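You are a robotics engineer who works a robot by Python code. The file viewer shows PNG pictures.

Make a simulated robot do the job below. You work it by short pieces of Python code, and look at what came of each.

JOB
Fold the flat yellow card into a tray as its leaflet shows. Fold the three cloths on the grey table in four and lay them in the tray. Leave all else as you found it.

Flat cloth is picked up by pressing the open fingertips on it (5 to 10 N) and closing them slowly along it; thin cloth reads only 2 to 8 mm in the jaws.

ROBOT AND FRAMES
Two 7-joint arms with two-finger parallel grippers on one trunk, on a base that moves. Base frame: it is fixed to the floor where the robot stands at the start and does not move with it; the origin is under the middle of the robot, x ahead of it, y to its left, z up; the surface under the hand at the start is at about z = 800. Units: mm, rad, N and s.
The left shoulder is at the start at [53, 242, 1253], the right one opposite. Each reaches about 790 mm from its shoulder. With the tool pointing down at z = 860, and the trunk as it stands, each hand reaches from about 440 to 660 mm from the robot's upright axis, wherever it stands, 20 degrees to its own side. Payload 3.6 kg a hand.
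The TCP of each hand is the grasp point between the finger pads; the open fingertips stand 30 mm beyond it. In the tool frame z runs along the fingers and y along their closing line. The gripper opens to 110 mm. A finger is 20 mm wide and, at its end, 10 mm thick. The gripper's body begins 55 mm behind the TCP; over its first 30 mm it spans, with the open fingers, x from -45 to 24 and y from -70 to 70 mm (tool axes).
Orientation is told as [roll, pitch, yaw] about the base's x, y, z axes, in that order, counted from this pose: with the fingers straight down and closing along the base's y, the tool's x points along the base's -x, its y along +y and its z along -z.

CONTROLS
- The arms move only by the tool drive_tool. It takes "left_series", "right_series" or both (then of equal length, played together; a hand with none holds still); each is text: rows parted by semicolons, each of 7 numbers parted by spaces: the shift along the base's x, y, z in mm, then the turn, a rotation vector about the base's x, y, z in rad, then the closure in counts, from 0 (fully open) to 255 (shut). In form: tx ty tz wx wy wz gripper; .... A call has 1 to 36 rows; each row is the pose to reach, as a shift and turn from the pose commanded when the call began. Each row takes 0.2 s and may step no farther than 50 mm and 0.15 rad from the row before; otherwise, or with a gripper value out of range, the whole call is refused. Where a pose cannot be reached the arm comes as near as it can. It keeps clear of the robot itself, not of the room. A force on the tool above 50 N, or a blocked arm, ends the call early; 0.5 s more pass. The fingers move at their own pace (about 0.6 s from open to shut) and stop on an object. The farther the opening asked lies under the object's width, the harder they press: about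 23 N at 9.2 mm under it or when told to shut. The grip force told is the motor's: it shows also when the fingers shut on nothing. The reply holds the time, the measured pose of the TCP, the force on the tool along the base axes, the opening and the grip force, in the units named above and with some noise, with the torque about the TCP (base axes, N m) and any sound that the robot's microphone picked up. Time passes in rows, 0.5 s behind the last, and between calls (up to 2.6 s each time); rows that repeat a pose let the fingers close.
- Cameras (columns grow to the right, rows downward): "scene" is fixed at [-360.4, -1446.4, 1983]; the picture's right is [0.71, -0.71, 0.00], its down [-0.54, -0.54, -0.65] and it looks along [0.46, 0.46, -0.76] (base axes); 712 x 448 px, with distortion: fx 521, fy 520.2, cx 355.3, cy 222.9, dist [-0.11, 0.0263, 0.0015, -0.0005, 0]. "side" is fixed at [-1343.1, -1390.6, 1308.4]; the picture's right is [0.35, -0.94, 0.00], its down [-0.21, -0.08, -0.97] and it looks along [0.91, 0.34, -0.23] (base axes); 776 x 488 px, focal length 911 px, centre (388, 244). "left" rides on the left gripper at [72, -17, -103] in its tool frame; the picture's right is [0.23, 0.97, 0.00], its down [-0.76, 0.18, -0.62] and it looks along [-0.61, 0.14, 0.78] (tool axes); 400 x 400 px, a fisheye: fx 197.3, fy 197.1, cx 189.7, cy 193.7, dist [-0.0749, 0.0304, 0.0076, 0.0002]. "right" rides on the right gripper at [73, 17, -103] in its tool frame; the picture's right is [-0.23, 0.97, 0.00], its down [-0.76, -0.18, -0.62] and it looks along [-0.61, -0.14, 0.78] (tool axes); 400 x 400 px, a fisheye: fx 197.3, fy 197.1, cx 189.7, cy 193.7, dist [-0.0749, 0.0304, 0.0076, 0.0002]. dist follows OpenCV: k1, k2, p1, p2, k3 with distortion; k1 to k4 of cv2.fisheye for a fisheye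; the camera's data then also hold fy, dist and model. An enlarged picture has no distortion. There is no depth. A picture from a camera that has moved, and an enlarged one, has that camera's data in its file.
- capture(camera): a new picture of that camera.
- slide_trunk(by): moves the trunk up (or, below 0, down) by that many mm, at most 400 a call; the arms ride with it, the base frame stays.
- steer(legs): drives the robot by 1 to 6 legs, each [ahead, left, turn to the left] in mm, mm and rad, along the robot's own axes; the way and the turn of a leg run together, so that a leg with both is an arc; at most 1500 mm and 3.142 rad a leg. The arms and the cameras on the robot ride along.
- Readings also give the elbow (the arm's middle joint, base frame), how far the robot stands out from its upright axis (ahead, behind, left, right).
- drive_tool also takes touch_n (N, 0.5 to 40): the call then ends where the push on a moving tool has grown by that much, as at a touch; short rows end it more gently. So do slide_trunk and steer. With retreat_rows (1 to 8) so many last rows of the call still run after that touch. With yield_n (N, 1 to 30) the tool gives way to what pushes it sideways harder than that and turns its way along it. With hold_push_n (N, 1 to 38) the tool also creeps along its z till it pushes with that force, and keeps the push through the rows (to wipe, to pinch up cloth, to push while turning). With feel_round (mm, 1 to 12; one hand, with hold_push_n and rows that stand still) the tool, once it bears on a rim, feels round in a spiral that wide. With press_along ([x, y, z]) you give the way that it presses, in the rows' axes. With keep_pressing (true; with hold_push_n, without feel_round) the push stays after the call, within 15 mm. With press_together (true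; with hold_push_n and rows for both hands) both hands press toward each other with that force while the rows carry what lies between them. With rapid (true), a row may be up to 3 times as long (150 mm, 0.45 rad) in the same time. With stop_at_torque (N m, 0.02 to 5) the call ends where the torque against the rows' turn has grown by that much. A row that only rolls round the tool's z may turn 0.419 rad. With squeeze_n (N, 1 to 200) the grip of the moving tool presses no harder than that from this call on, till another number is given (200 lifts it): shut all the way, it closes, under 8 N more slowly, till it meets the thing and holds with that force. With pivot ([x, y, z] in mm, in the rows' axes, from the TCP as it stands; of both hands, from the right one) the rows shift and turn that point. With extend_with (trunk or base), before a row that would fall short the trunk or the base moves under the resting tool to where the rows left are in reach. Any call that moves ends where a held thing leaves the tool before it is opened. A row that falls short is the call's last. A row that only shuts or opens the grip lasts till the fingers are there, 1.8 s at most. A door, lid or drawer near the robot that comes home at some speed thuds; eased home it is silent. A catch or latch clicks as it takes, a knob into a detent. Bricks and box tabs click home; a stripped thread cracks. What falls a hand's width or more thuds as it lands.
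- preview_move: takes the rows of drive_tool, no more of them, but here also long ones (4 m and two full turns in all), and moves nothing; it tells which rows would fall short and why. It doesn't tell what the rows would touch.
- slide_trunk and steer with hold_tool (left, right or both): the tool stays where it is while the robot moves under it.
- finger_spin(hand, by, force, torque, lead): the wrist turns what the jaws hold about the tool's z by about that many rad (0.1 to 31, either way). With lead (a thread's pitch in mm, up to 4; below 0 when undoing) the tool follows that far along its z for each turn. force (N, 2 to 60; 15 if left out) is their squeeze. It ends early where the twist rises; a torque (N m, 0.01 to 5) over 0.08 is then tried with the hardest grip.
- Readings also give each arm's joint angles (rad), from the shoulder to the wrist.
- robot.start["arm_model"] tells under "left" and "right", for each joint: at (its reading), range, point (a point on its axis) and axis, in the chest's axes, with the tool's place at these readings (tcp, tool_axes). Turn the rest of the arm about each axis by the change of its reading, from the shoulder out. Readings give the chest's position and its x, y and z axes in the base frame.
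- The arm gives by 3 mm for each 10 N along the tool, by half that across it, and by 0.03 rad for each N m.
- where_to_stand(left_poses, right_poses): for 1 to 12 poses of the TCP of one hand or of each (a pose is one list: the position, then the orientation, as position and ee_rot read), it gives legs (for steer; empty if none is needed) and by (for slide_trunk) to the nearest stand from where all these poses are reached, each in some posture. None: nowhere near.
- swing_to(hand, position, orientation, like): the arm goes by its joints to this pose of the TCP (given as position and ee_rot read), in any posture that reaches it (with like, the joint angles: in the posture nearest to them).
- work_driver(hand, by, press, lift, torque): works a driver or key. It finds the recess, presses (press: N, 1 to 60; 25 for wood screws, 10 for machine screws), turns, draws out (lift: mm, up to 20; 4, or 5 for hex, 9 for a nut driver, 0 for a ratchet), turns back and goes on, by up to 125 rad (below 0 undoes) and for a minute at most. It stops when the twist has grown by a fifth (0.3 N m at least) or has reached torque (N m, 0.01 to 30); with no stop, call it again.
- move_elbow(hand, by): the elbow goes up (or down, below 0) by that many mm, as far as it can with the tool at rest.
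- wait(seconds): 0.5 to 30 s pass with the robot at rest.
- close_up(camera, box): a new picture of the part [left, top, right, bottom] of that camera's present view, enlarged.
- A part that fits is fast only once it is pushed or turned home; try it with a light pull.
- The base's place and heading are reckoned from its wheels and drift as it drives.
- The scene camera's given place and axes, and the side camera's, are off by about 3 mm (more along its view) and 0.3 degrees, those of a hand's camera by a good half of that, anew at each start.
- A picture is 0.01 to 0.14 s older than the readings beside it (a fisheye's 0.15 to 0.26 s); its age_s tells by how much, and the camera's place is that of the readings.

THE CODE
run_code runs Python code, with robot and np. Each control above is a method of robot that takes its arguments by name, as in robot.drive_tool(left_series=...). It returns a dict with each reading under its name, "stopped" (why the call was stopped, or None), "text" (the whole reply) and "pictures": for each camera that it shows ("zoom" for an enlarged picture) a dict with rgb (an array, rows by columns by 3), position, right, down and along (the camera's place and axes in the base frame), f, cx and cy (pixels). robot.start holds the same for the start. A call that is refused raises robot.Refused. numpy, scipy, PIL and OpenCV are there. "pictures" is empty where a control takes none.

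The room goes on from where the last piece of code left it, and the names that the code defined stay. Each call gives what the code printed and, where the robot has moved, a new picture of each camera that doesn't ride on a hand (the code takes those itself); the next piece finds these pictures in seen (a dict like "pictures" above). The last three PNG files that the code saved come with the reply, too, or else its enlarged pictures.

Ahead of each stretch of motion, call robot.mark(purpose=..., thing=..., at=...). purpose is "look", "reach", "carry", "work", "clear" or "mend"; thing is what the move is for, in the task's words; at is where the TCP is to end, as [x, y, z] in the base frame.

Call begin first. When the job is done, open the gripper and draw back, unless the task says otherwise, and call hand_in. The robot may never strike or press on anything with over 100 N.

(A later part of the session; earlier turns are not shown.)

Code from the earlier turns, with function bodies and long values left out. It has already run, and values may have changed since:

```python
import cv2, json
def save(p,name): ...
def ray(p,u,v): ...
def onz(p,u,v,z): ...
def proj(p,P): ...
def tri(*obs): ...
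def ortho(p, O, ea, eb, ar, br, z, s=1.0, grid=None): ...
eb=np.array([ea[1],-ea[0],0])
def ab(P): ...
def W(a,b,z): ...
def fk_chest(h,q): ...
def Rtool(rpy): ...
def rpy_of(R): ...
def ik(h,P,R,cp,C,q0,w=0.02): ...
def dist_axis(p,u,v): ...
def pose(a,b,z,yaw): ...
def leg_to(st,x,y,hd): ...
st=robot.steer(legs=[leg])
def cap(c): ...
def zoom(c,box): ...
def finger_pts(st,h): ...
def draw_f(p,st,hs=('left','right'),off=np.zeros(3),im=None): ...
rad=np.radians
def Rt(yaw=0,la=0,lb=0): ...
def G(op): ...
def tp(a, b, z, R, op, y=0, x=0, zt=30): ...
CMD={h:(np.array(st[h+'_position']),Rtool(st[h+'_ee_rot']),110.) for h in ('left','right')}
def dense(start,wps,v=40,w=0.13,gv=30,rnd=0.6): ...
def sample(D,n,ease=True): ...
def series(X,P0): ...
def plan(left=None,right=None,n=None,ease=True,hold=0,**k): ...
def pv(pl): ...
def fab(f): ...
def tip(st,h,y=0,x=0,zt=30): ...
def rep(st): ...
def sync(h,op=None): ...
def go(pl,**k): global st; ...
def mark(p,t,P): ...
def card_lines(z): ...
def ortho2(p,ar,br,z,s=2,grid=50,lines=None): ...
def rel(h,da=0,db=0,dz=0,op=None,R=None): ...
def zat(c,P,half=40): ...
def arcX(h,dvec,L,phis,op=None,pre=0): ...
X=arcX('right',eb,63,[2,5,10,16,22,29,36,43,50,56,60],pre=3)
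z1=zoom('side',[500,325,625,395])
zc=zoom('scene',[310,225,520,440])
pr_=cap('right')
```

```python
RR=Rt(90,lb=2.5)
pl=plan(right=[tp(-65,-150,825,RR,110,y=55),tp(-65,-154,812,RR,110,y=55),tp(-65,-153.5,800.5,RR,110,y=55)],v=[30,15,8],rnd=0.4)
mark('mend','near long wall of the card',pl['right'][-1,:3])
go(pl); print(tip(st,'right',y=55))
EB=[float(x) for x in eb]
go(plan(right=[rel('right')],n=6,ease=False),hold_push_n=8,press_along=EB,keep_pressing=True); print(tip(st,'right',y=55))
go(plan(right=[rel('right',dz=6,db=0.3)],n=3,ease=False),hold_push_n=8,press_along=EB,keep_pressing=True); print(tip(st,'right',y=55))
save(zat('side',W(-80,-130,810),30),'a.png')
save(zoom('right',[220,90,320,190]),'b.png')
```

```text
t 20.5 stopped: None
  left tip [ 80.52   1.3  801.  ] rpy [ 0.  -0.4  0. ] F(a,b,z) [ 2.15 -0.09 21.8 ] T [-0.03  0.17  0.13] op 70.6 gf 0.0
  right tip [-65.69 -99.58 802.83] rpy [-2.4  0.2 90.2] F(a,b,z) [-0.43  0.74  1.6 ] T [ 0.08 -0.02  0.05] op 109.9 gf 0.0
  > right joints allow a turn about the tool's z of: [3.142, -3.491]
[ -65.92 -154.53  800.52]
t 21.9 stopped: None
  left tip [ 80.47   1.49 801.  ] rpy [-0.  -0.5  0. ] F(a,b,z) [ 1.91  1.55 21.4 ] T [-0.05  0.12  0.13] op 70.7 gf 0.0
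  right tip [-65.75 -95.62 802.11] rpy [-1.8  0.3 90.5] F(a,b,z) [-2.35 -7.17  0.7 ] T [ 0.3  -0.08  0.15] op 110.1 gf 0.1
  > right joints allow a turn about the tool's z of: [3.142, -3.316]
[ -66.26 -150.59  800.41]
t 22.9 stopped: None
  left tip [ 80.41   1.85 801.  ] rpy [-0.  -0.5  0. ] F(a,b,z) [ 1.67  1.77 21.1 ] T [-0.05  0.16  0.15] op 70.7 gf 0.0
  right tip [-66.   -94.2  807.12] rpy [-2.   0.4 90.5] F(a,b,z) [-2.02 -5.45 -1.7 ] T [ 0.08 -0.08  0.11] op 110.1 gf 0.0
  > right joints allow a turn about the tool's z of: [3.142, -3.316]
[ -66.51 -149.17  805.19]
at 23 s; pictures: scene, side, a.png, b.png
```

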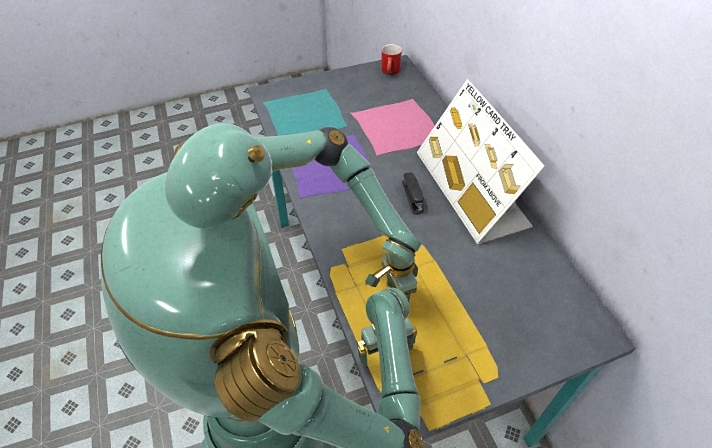

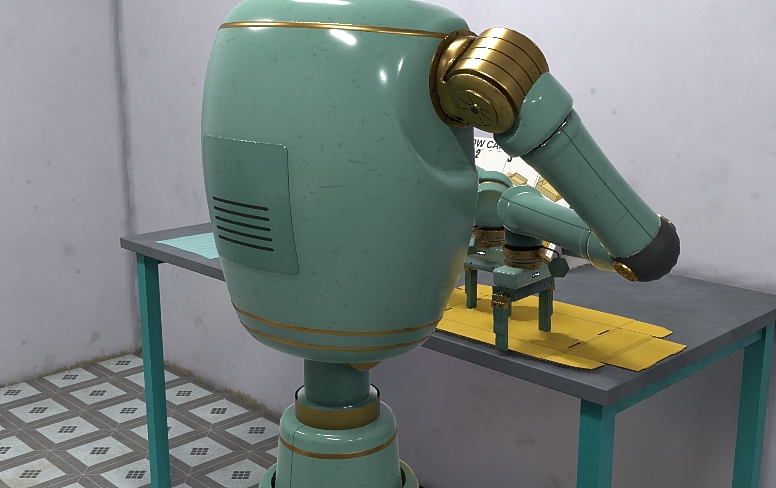

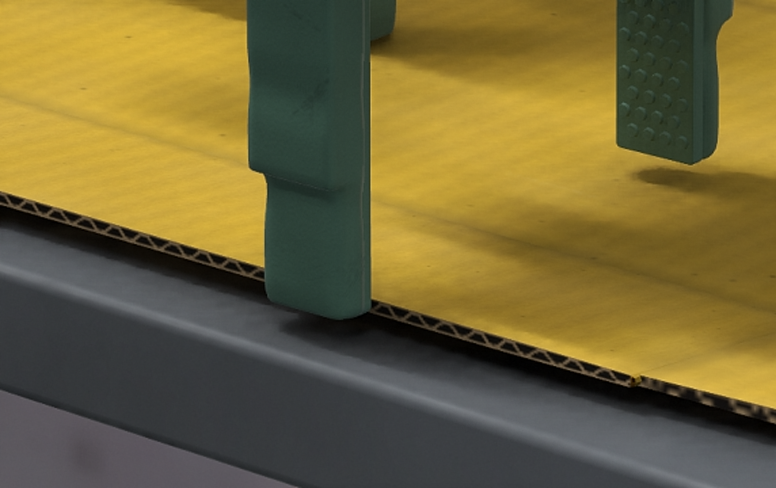

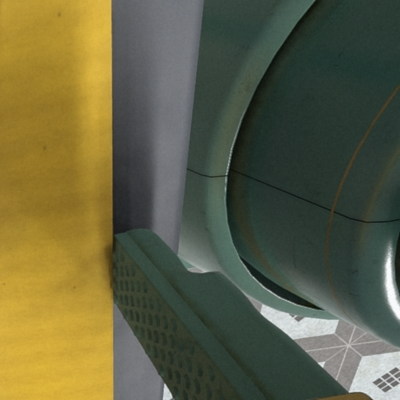

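```python
mark('work','near long wall of the card',rel('right',dz=14,db=3)[0])
go(plan(left=[rel('left')],n=3,ease=False),hold_push_n=32,keep_pressing=True)
sync('right')
go(plan(right=[rel('right',dz=7,db=1.3)],n=5,ease=False),hold_push_n=10,press_along=EB,keep_pressing=True); print(tip(st,'right',y=55))
save(zat('side',W(-80,-130,810),30),'a.png')
save(zoom('right',[220,90,320,190]),'b.png')
```

```text
t 23.7 stopped: None
  left tip [ 80.41   1.85 800.9 ] rpy [-0.  -0.5  0. ] F(a,b,z) [ 3.96  0.52 31.4 ] T [0.03 0.16 0.13] op 70.7 gf 0.1
  right tip [-65.92 -94.02 807.42] rpy [-2.   0.4 90.5] F(a,b,z) [-1.74 -6.78 -1.9 ] T [ 0.14 -0.08  0.11] op 110.1 gf 0.2
  > left joints allow a turn about the tool's z of: [0.873, -5.585]
t 25.2 stopped: None
  left tip [ 80.08   2.36 800.9 ] rpy [-0.  -0.6  0. ] F(a,b,z) [ 3.07  1.47 31.1 ] T [-0.02  0.16  0.14] op 70.7 gf 0.2
  right tip [-64.85 -85.36 815.63] rpy [-2.4  0.2 90.2] F(a,b,z) [ 0.23 -0.21  0.1 ] T [-0.01 -0.03  0.01] op 110.1 gf 0.0
  > right joints allow a turn about the tool's z of: [2.967, -3.316]
[ -65.08 -140.31  813.32]
at 25 s; pictures: scene, side, a.png, b.png
```

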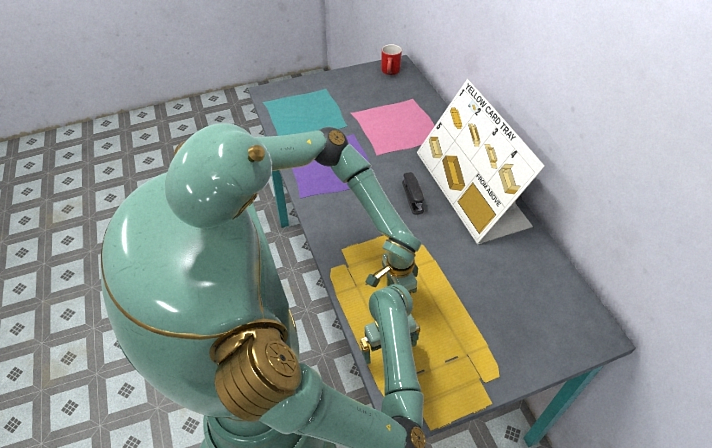

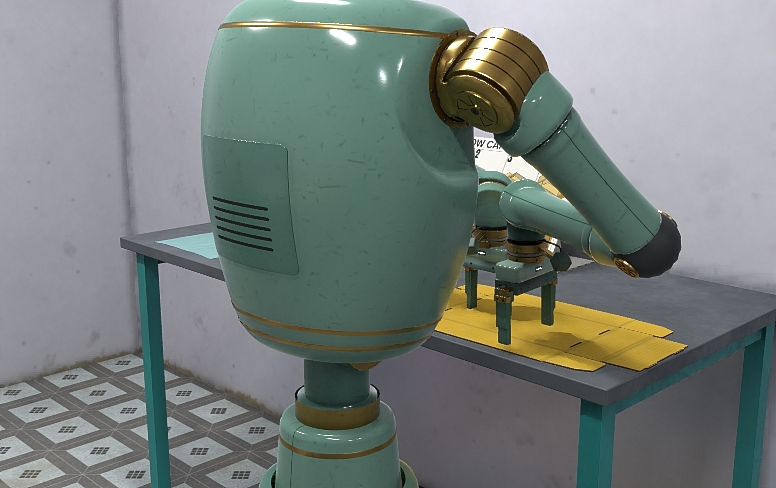

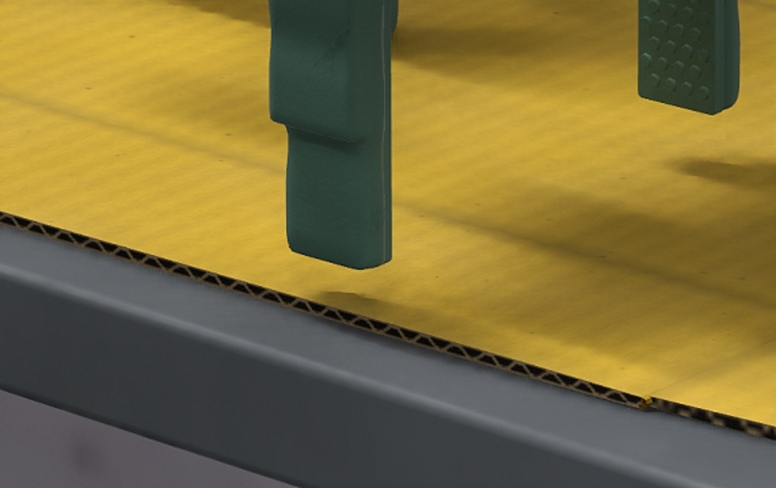

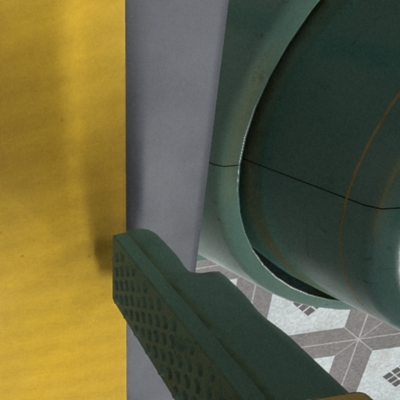

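```python
zc=zoom('scene',[310,225,520,440])
save(ortho2(zc,(-320,320),(-200,200),799,2,50,card_lines(0)),'b.png')
pr_=cap('right');pl_=cap('left')
save(np.vstack([ortho2(pl_,(-300,300),(-200,100),801,2,50,card_lines(0)),ortho2(pr_,(-300,300),(-200,160),803,2,50,card_lines(0))]),'a.png')
```

```text
at 25 s; pictures: b.png, a.png
```

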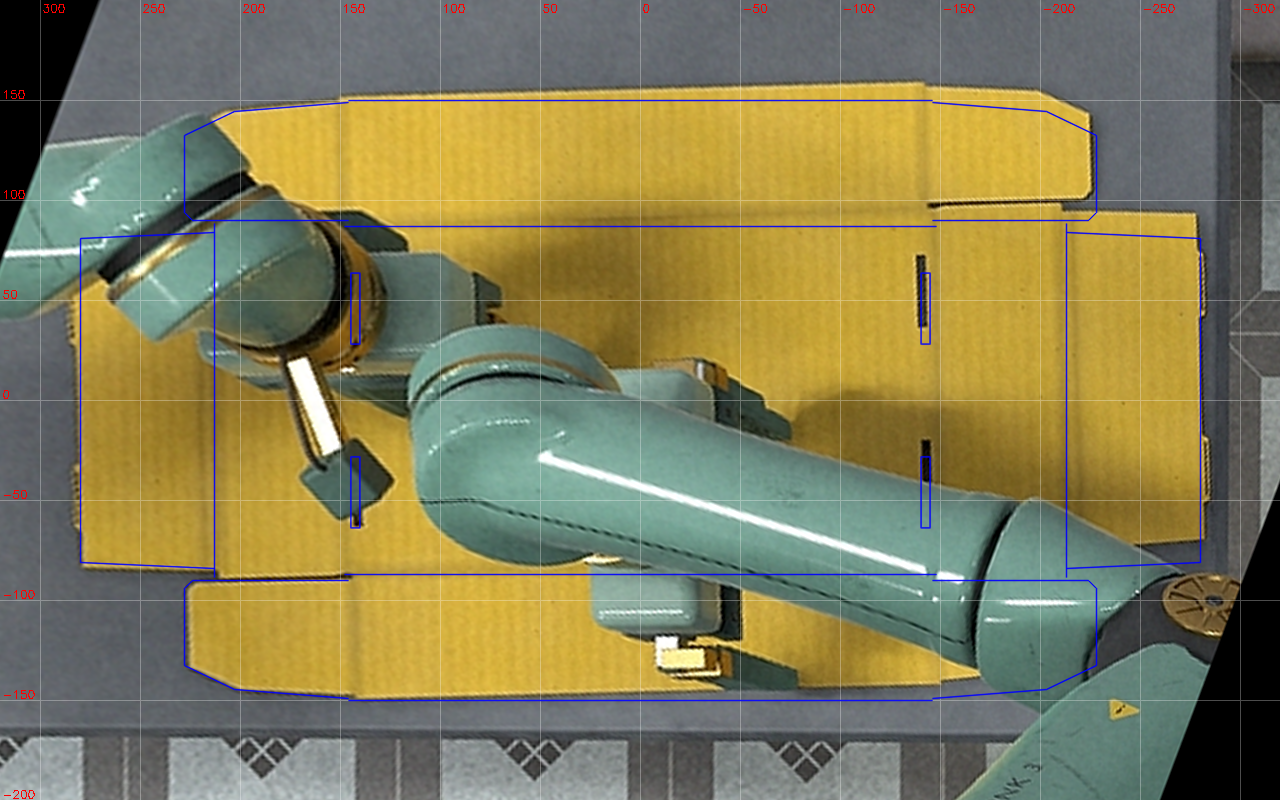

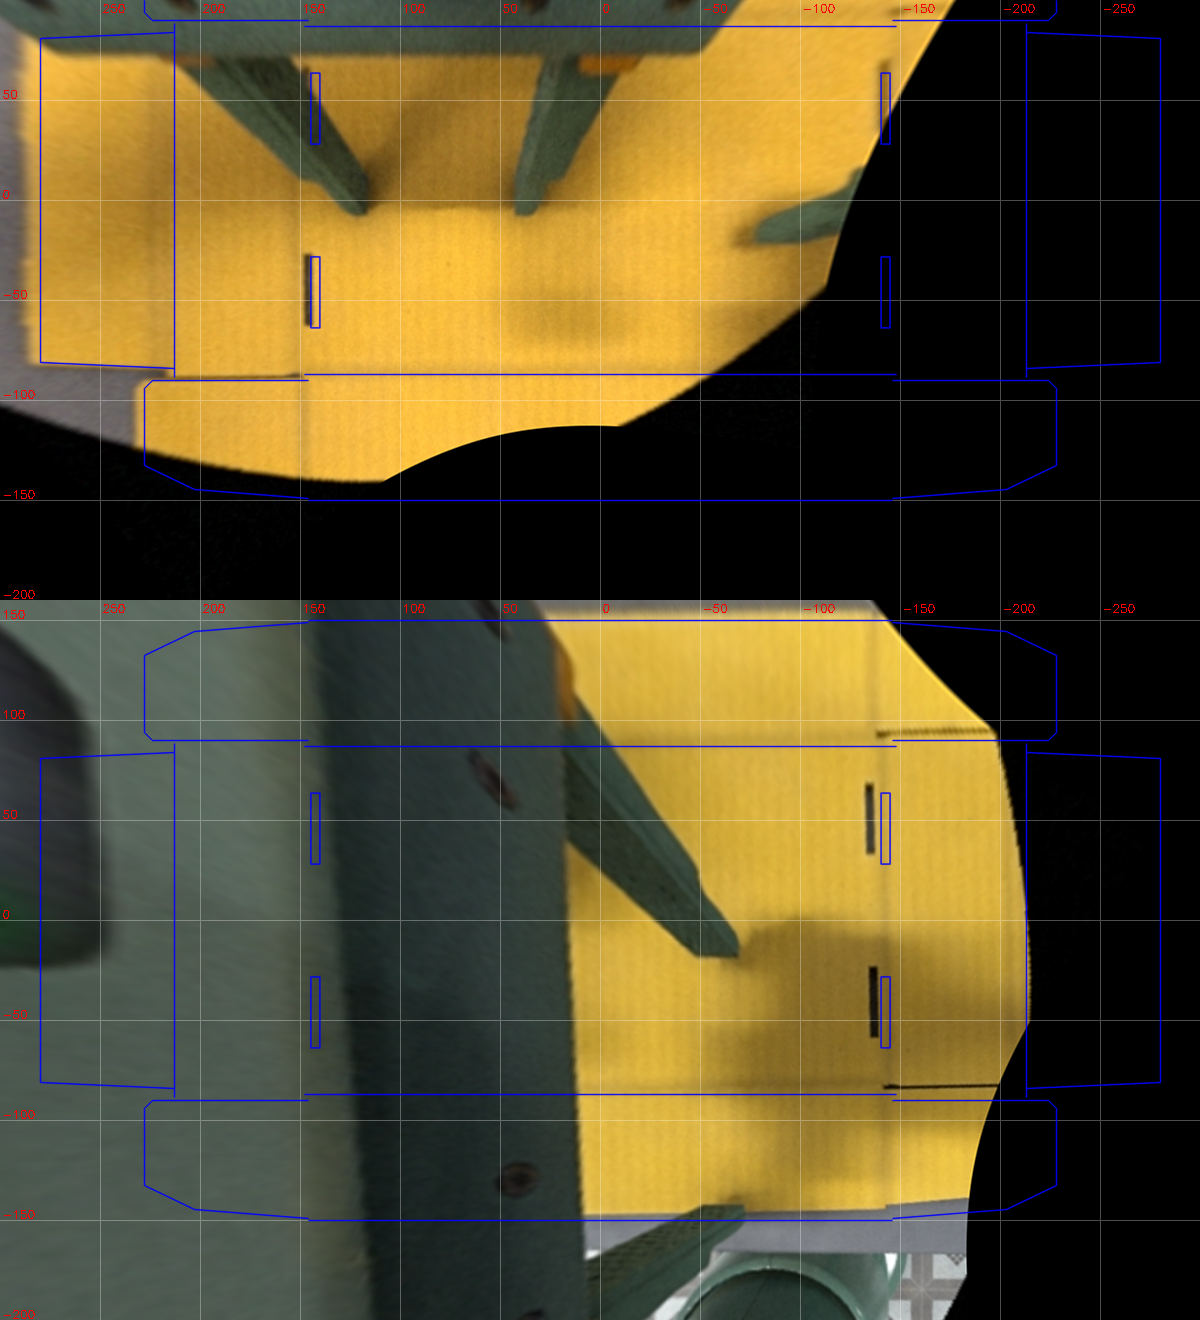

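```python
sync('left')
pl=plan(left=[rel('left',db=-40)],n=6); X=pl['left']; X=np.vstack([np.r_[CMD['left'][0],0,0,0,70.][None].repeat(2,0),X])
mark('carry','flat yellow card (near wall over the table edge)',X[-1,:3])
go({'left':X},hold_push_n=7)
pr_=cap('right');pl_=cap('left')
save(np.vstack([ortho2(pl_,(-300,300),(-220,100),801,2,50,card_lines(0)),ortho2(pr_,(-300,300),(-220,160),803,2,50,card_lines(0))]),'a.png')
```

```text
t 27.3 stopped: None
  left tip [ 80.91 -39.43 801.3 ] rpy [-0.1 -0.3 -0.3] F(a,b,z) [-0.26  0.88  1.  ] T [ 0.04  0.04 -0.02] op 70.7 gf 0.0
  right tip [-64.8  -69.16 815.63] rpy [-2.4  0.2 90.2] F(a,b,z) [-0.12 -0.27  0.2 ] T [-0.04  0.01  0.01] op 110.1 gf 0.2
  > left joints allow a turn about the tool's z of: [1.222, -5.411]
at 27 s; pictures: scene, side, a.png
```

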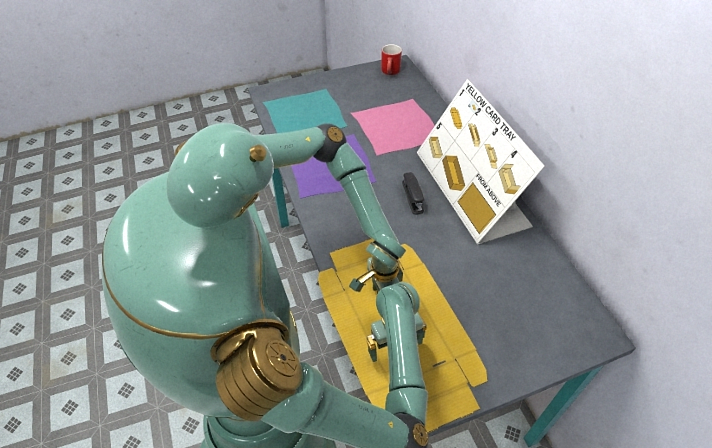

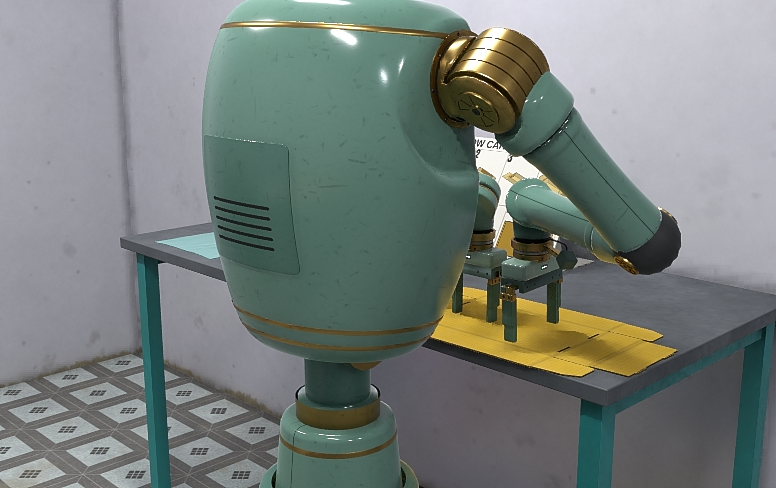

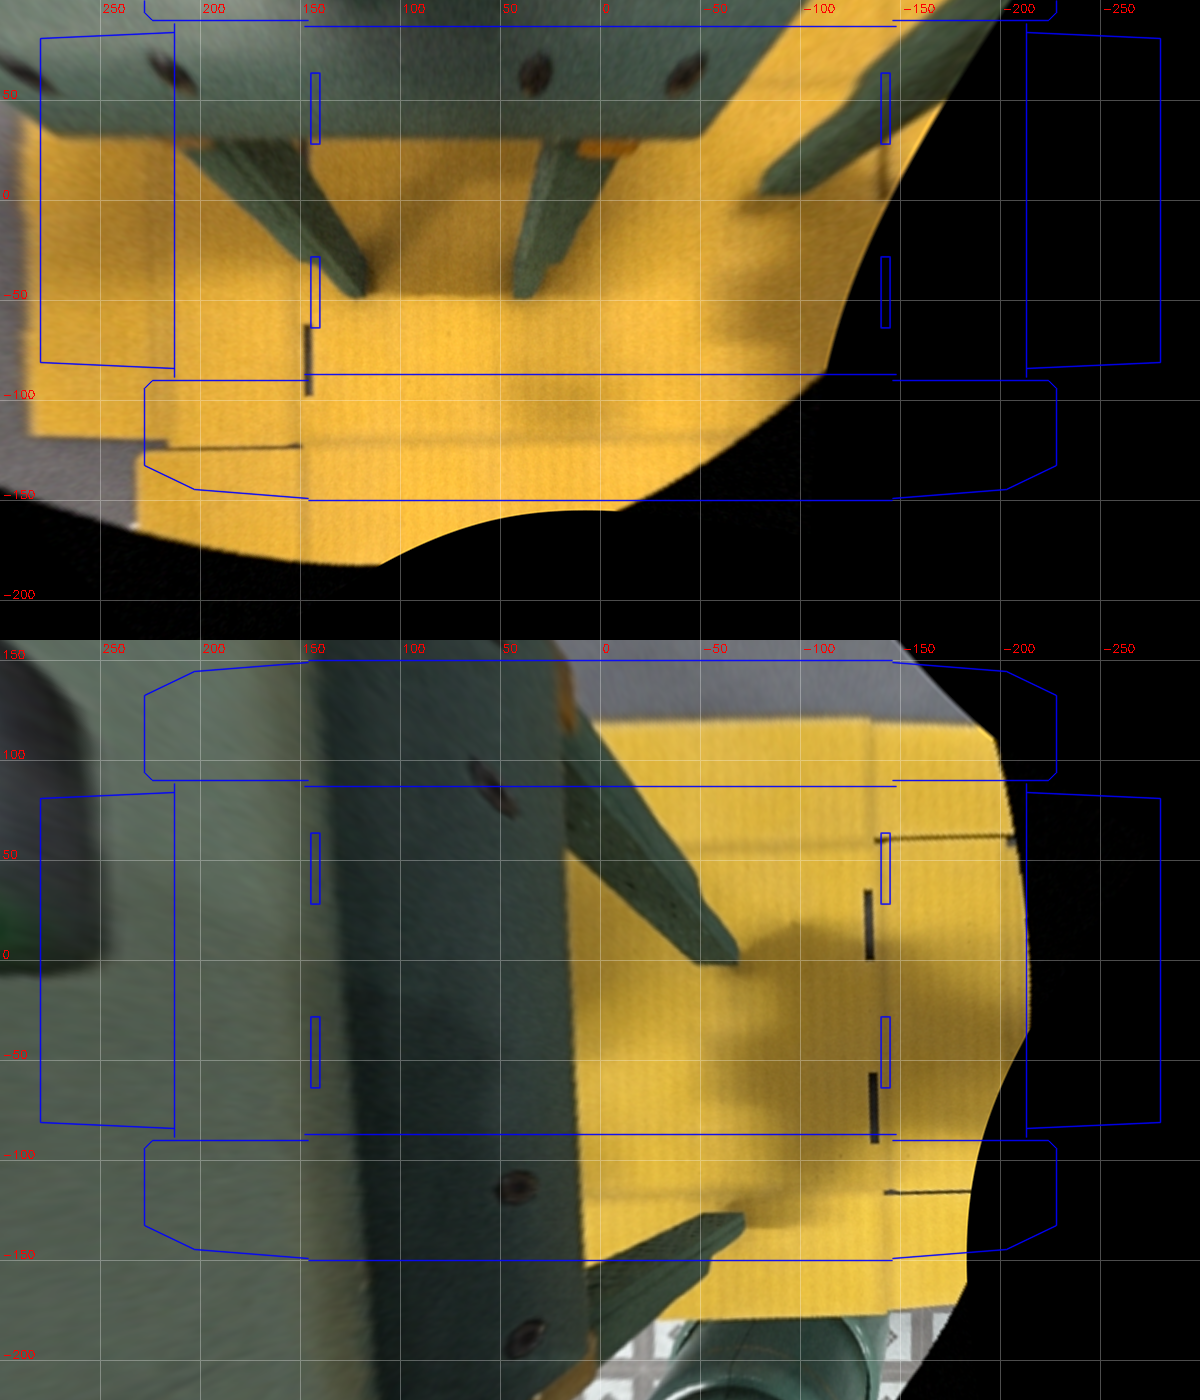

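```python
sync('left');sync('right')
def wallwp(a,hb,hz,ph,th,e=15,out=0,op=110,yaw=90):
    # near pad against a wall hinged at (hb,hz) that is raised by ph; the finger leans by th
    p=rad(ph);t=rad(th); u=np.array([-np.cos(p),np.sin(p)]); n=np.array([-np.sin(p),-np.cos(p)])
    if ph<90-th: T=np.array([hb,hz])+63*u+1.5*n+e*np.array([np.sin(t),-np.cos(t)])
    else: T=np.array([hb,hz])+(63-e)*u+1.5*n
    return tp(a,T[0]-out,T[1],Rt(yaw,lb=th),op,y=op/2*np.sign(yaw))
A=-62;HB=-115.5;HZ=801.7
pl=plan(right=[tp(A,-175,822,Rt(90,lb=12),110,y=55),tp(A,-186,806,Rt(90,lb=18),110,y=55),wallwp(A,HB,HZ,0,18,16,out=5),wallwp(A,HB,HZ,0,18,16,out=2)],v=[25,15,12,6],rnd=0.4)
r=pv(pl)
if 'every row' in r['text']:
    mark('work','flat yellow card (hold its floor down)',CMD['left'][0])
    go(plan(left=[rel('left')],n=4,ease=False),hold_push_n=32,keep_pressing=True)
    mark('reach','near long wall of the card',pl['right'][-1,:3])
    go(pl); print(tip(st,'right',y=55))
    save(zat('side',W(-80,-150,810),35),'a.png')
    save(zoom('right',[220,90,320,190]),'b.png')
```

```text
8 rows: every row is in reach
t 28.4 stopped: None
  left tip [ 80.91 -39.43 801.  ] rpy [-0.1 -0.3 -0.3] F(a,b,z) [ 4.82 -0.74 32.6 ] T [ 0.    0.15 -0.06] op 70.7 gf 0.0
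  right tip [-65.02 -70.51 815.83] rpy [-2.4  0.3 90.2] F(a,b,z) [-0.18  0.08  0.  ] T [0.01 0.03 0.01] op 110.1 gf 0.2
  > left joints allow a turn about the tool's z of: [1.222, -5.411]
t 31.0 stopped: None
  left tip [ 80.91 -39.43 801.  ] rpy [-0.1 -0.3 -0.3] F(a,b,z) [ 4.32 -0.63 31.7 ] T [ 0.02  0.22 -0.05] op 70.7 gf 0.0
  right tip [ -62.6  -123.77  801.67] rpy [-18.    0.2  90. ] F(a,b,z) [ 0.14 -0.17 -0.2 ] T [ 0.05 -0.02  0.  ] op 110.1 gf 0.0
  > right joints allow a turn about the tool's z of: [3.316, -4.189]
[ -62.65 -176.08  784.68]
at 31 s; pictures: scene, side, a.png, b.png
```

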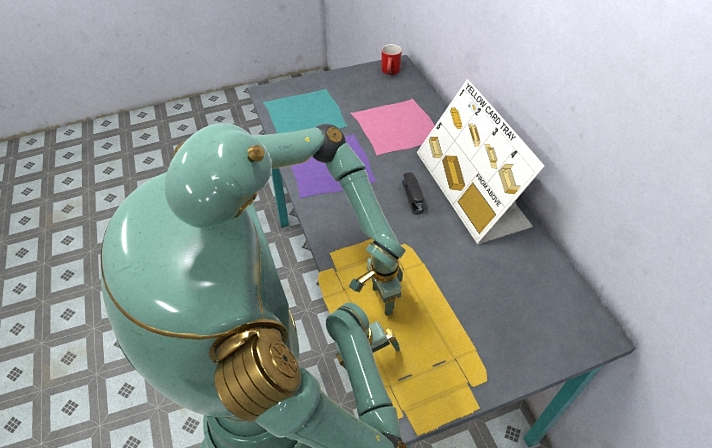

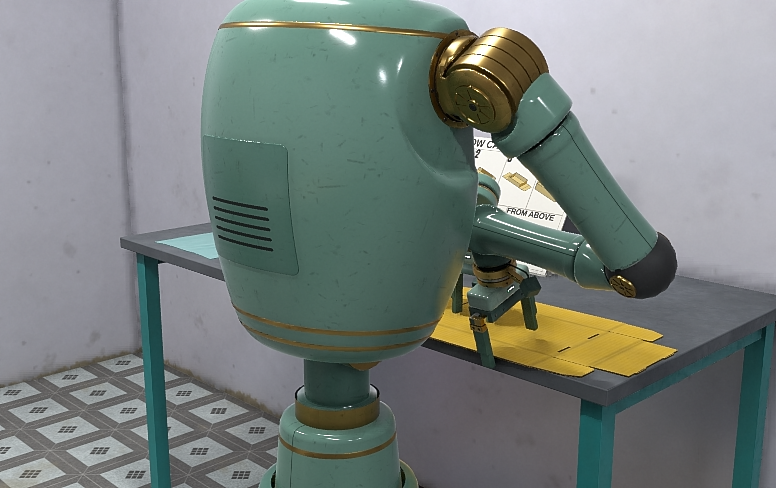

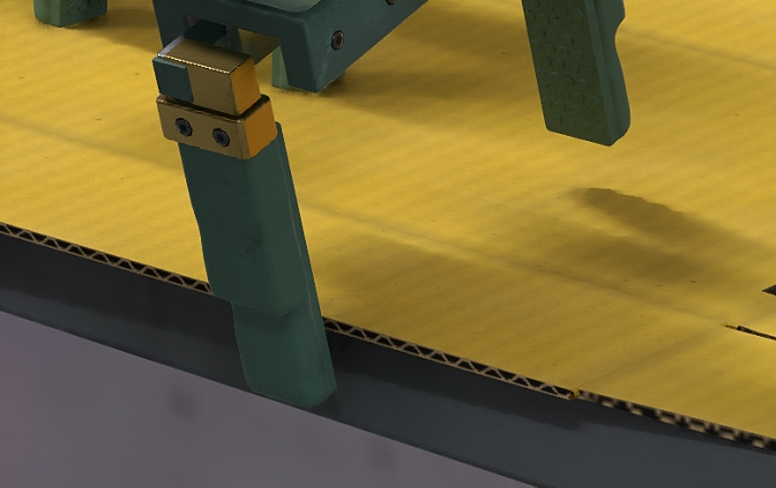

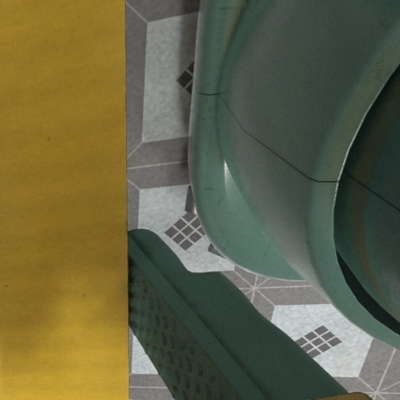

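```python
def wallwp2(ph,th,e=16,out=-1.5,op=110): return wallwp(A,HB,HZ,ph,th,e,out,op)
pl=plan(right=[wallwp2(p,18) for p in (0,5,10,15,20)],v=6,rnd=0.2)
mark('work','near long wall of the card',wallwp2(90,0)[0])
go(pl); print(tip(st,'right',y=55))
save(zat('side',W(-80,-150,820),35),'a.png')
if st['right_contact_force'][2]<-1:
    go(plan(right=[wallwp2(p,18) for p in (25,30,35,40,45)],v=8,rnd=0.2)); print(tip(st,'right',y=55))
    save(zat('side',W(-80,-150,830),40),'b.png')
```

```text
t 32.7 stopped: None
  left tip [ 80.27 -39.08 801.  ] rpy [-0.1 -0.4  0. ] F(a,b,z) [ 3.86  0.78 30.8 ] T [-0.01  0.2   0.1 ] op 70.7 gf 0.0
  right tip [ -63.89 -119.15  821.66] rpy [-17.9   0.2  90.1] F(a,b,z) [-2.51 -5.34 -4.6 ] T [-0.01 -0.15  0.17] op 110.1 gf 0.3
  > right joints allow a turn about the tool's z of: [3.316, -4.189]
[ -64.04 -171.48  804.72]
t 34.1 stopped: None
  left tip [ 80.22 -38.89 801.  ] rpy [-0.1 -0.5  0.2] F(a,b,z) [ 3.56  1.58 30.7 ] T [-0.01  0.16  0.17] op 70.7 gf 0.1
  right tip [ -63.51 -105.43  845.6 ] rpy [-17.6   0.1  90.2] F(a,b,z) [-1.68 -5.93 -2.2 ] T [ 0.13 -0.12  0.14] op 110.1 gf 0.9
  > right joints allow a turn about the tool's z of: [3.142, -4.189]
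[ -63.76 -157.86  828.98]
at 34 s; pictures: scene, side, a.png, b.png
```

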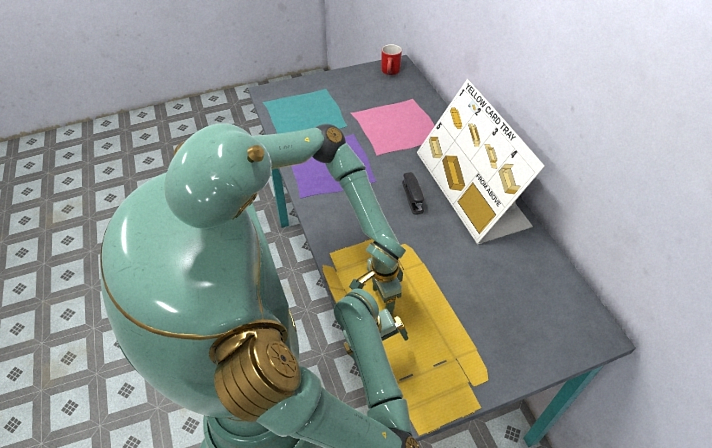

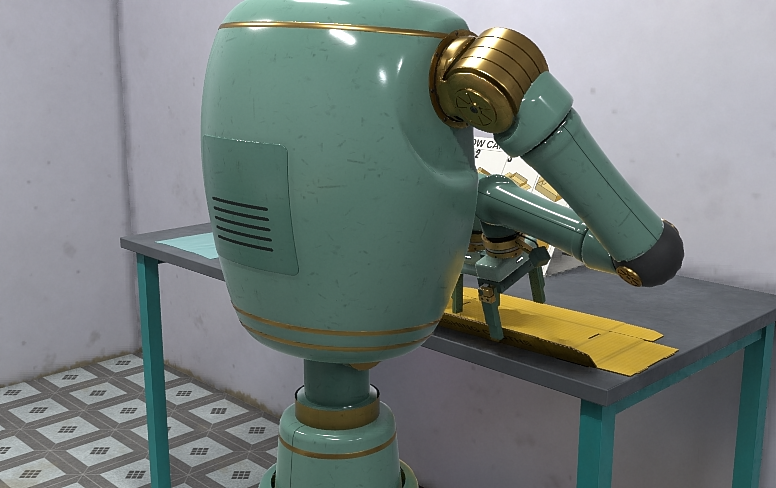

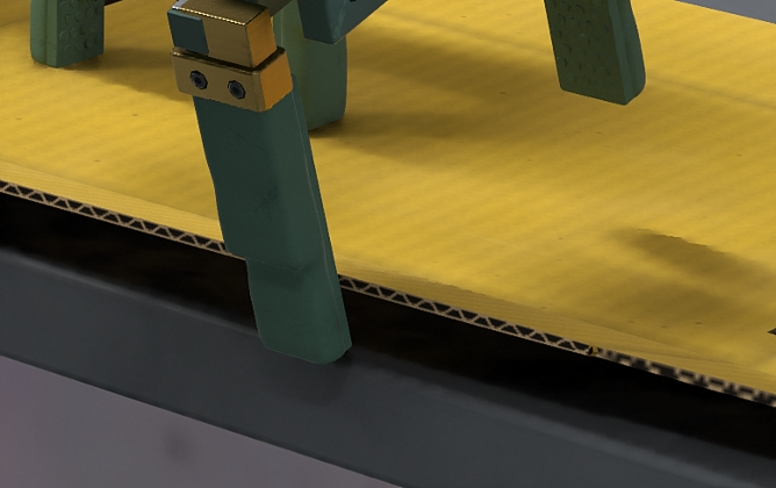

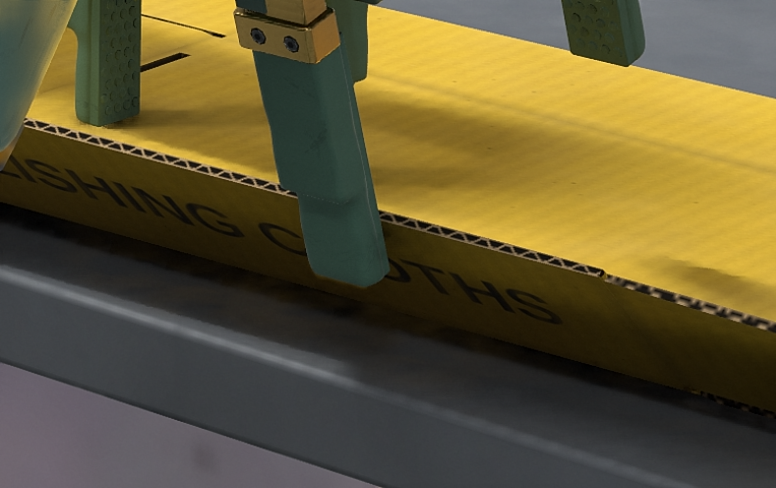

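```python
pl=plan(right=[wallwp2(p,t,out=-1.5) for p,t in ((55,16),(65,13),(75,9),(85,4),(95,0),(106,0))],v=12,rnd=0.2)
go(pl); print(tip(st,'right',y=55))
save(zat('side',W(-120,-110,830),45),'a.png')
p1=cap('right')
go(plan(right=[tp(A,HB+25,850,Rt(90),100),tp(A,HB,846,Rt(90),44)],v=20,rnd=0.3))
save(zat('side',W(-120,-110,830),45),'b.png')
p2=cap('right');save(cv2.resize(np.hstack([p1['rgb'],p2['rgb']]),None,fx=1.6,fy=1.6),'c.png')
```

```text
t 36.1 stopped: None
  left tip [ 80.13 -38.85 801.  ] rpy [-0.1 -0.5  0.2] F(a,b,z) [ 2.94  1.42 30.8 ] T [-0.04  0.16  0.19] op 70.7 gf 0.0
  right tip [-62.47 -50.54 847.2 ] rpy [ 0.2 -0.1 90. ] F(a,b,z) [ 0.17 -6.44 -1.  ] T [ 0.09 -0.04  0.08] op 110.1 gf 0.5
  > right joints allow a turn about the tool's z of: [2.618, -3.142]
[ -62.47 -105.54  847.37]
t 37.5 stopped: None
  left tip [ 80.17 -38.82 801.  ] rpy [-0.1 -0.4  0.2] F(a,b,z) [ 2.64  1.   31.1 ] T [0.02 0.18 0.18] op 70.7 gf 0.0
  right tip [ -63.2 -116.   846. ] rpy [-0.2  0.2 89.9] F(a,b,z) [ 0.28 -1.33 -0.6 ] T [0.   0.01 0.02] op 44.6 gf 0.8
  > right joints allow a turn about the tool's z of: [2.443, -3.491]
at 38 s; pictures: scene, side, a.png, b.png, c.png
```

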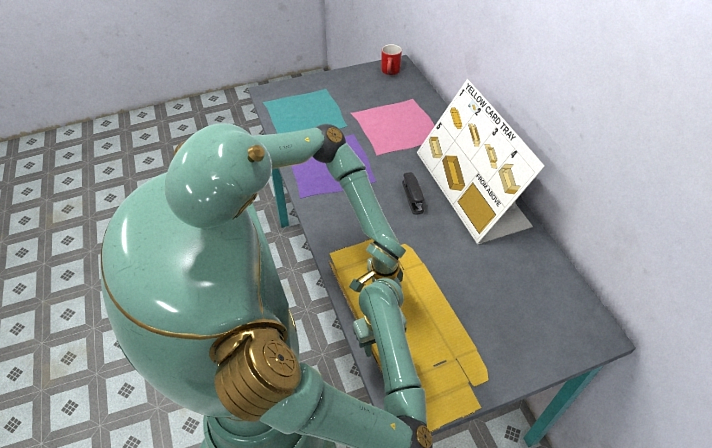

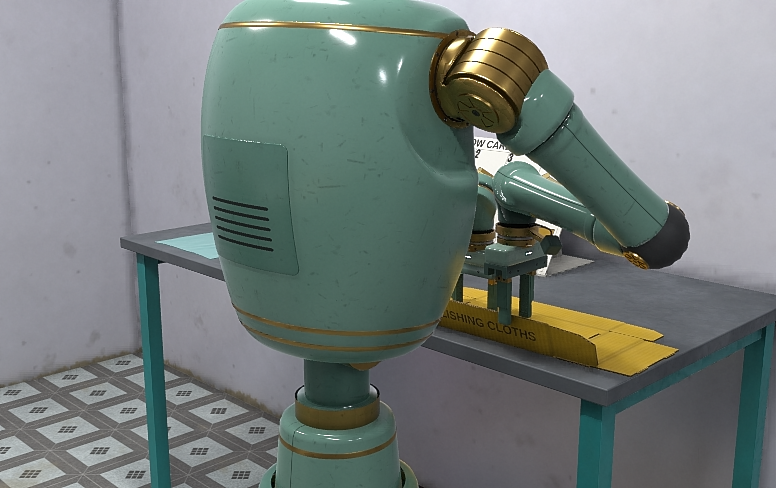

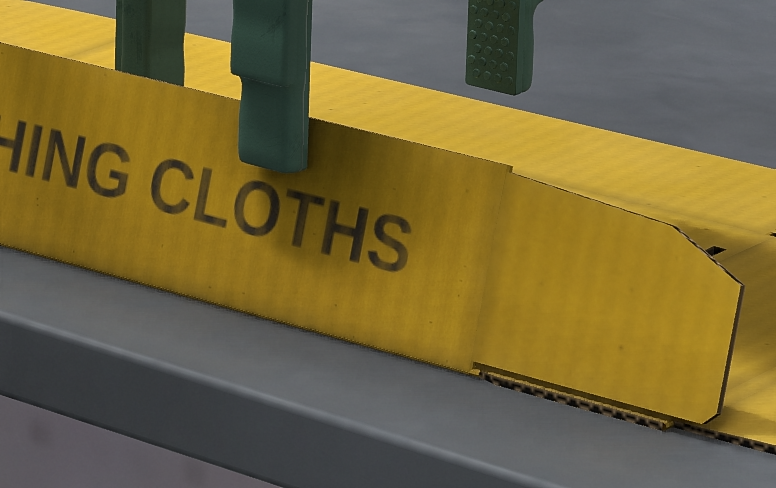

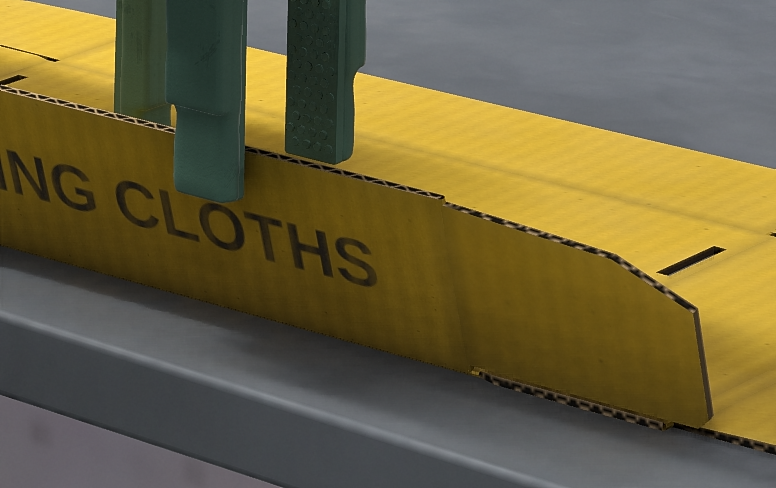

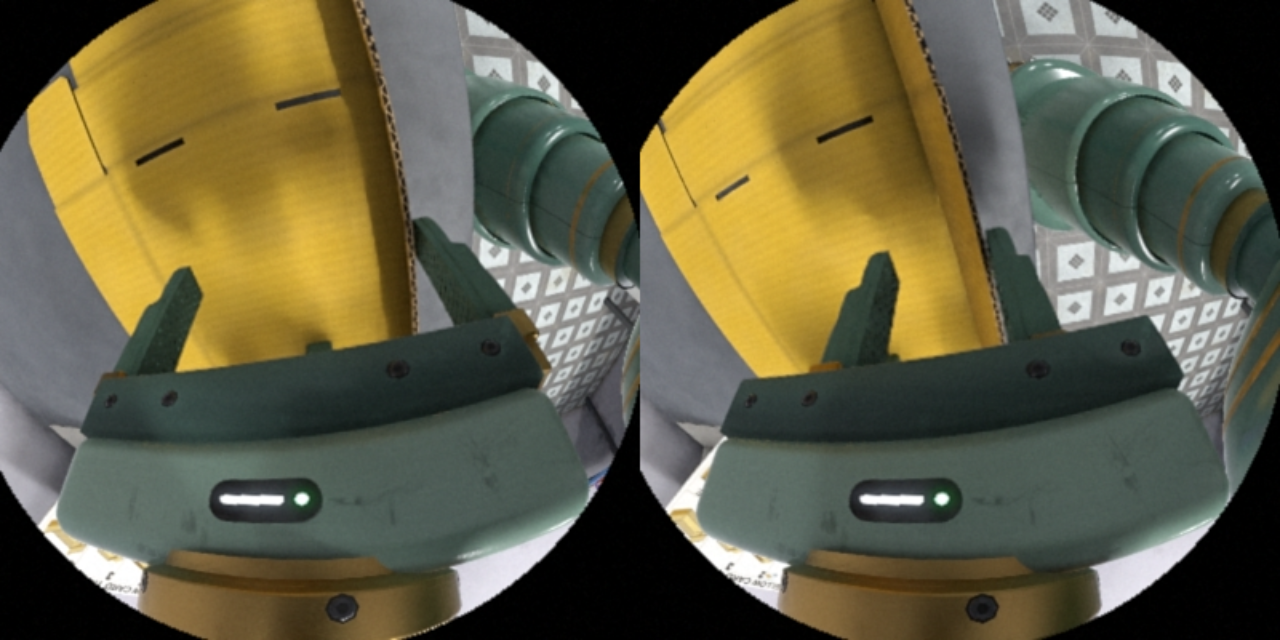

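```python
HB=-115.0
pl=plan(right=[wallwp2(p,0,e=15,out=-1,op=44) for p in (90,105,118,130,140,147)],v=14,rnd=0.2)
mark('work','near long wall of the card',pl['right'][-1,:3])
go(pl); print(tip(st,'right',y=22))
save(zat('side',W(-120,-110,830),45),'a.png')
p1=cap('right')
go(plan(right=[wallwp2(p,0,e=15,out=2,op=44) for p in (130,112)]+[tp(A,HB+8,846,Rt(90),44)],v=18,rnd=0.3))
save(zat('side',W(-120,-110,830),45),'b.png')
p2=cap('right');save(cv2.resize(np.hstack([p1['rgb'],p2['rgb']]),None,fx=1.6,fy=1.6),'c.png')
```

```text
t 39.4 stopped: None
  left tip [ 80.13 -38.79 801.1 ] rpy [-0.1 -0.6  0.1] F(a,b,z) [ 2.67  2.53 31.4 ] T [-0.01  0.2   0.15] op 70.7 gf 0.0
  right tip [-61.45 -57.14 832.5 ] rpy [ 0.8 -0.1 90.2] F(a,b,z) [  0.32 -10.01   7.5 ] T [0.44 0.02 0.09] op 46.6 gf 4.9
  > right joints allow a turn about the tool's z of: [2.618, -3.316]
[-61.54 -79.14 832.81]
t 41.2 stopped: None
  left tip [ 80.13 -38.85 801.  ] rpy [-0.1 -0.5  0.1] F(a,b,z) [ 2.93  0.66 33.2 ] T [-0.03  0.21  0.14] op 70.7 gf 0.1
  right tip [ -62.7  -107.51  846.3 ] rpy [-0.3  0.2 89.9] F(a,b,z) [-0.02 -0.54 -0.3 ] T [ 0.01 -0.03  0.02] op 44.5 gf 0.5
  > right joints allow a turn about the tool's z of: [2.443, -3.491]
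at 41 s; pictures: scene, side, a.png, b.png, c.png
```

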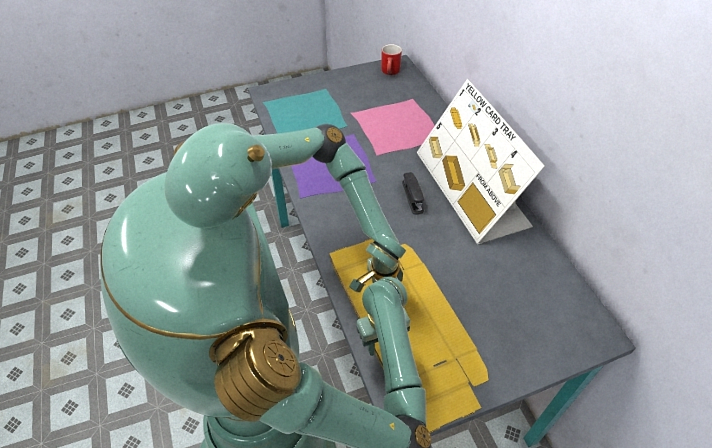

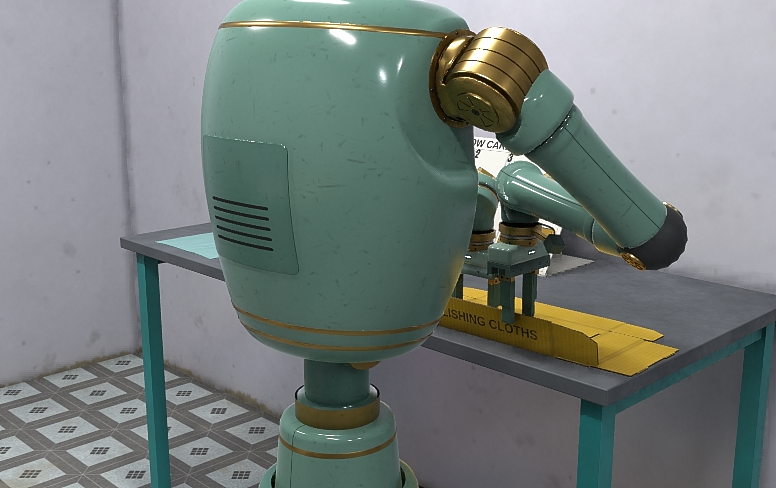

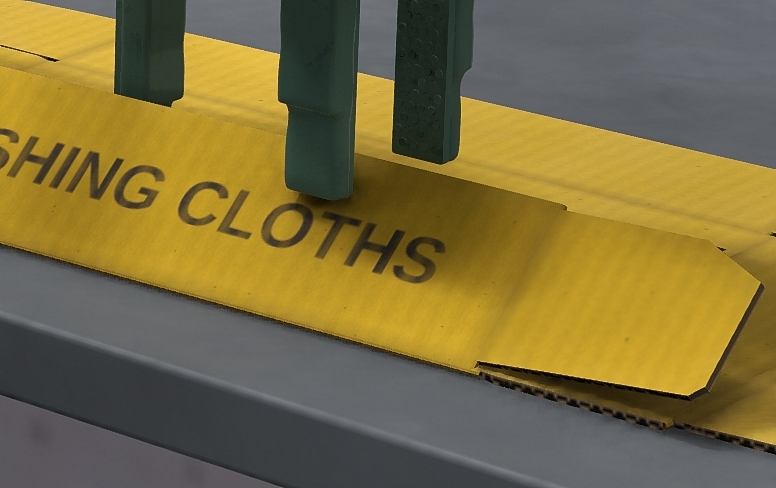

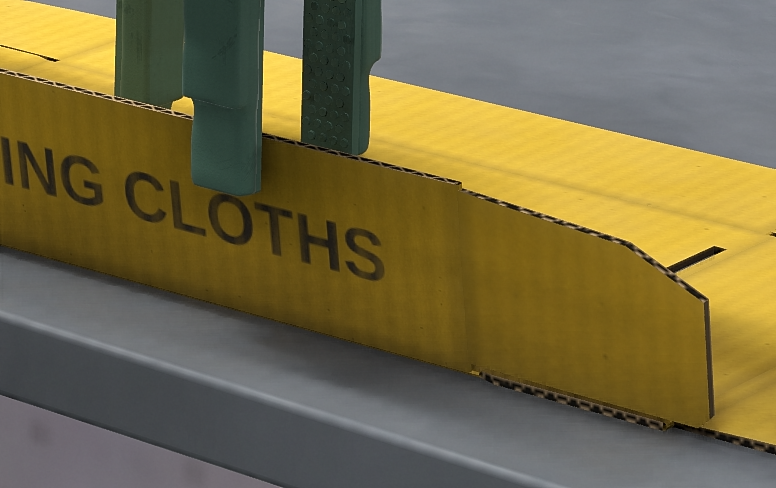

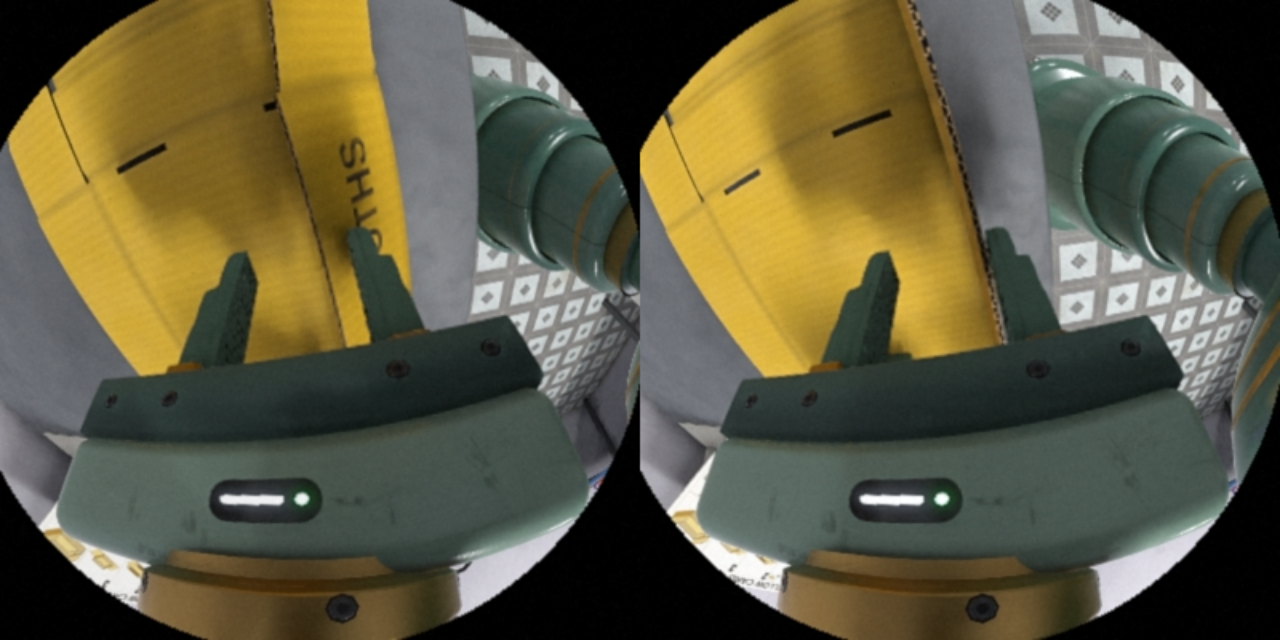

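```python
def wang(st,h='right',op=None,sg=1):
    T=tip(st,h,y=sg*st[h+'_opening']/2); d=np.array([T[1]-HB,T[2]-HZ]); r=np.hypot(*d)
    F=fab(st[h+'_contact_force']); M=(F[2]*d[0]-F[1]*d[1])/1000
    return round(180-np.degrees(np.arctan2(d[1],d[0])-np.arcsin(1.5/r)),1),round(r,1),round(M,2)
pl=plan(right=[wallwp2(p,0,e=13,out=0,op=44) for p in (95,110,125,140,152,162)],v=16,rnd=0.2)
mark('work','near long wall of the card',pl['right'][-1,:3])
go(pl); print(wang(st))
save(zat('side',W(-120,-110,830),45),'a.png')
```

```text
t 43.6 stopped: None
  left tip [ 80.09 -38.85 801.  ] rpy [-0.1 -0.7  0.1] F(a,b,z) [ 2.75  3.92 32.  ] T [-0.02  0.22  0.17] op 70.7 gf 0.1
  right tip [-61.75 -49.75 825.31] rpy [ 1.1 -0.4 90.5] F(a,b,z) [ -1.74 -12.16  15.6 ] T [ 0.72 -0.05  0.19] op 46.7 gf 6.8
  > right joints allow a turn about the tool's z of: [2.793, -3.142]
(np.float64(151.9), np.float64(48.3), np.float64(0.95))
at 44 s; pictures: scene, side, a.png
```

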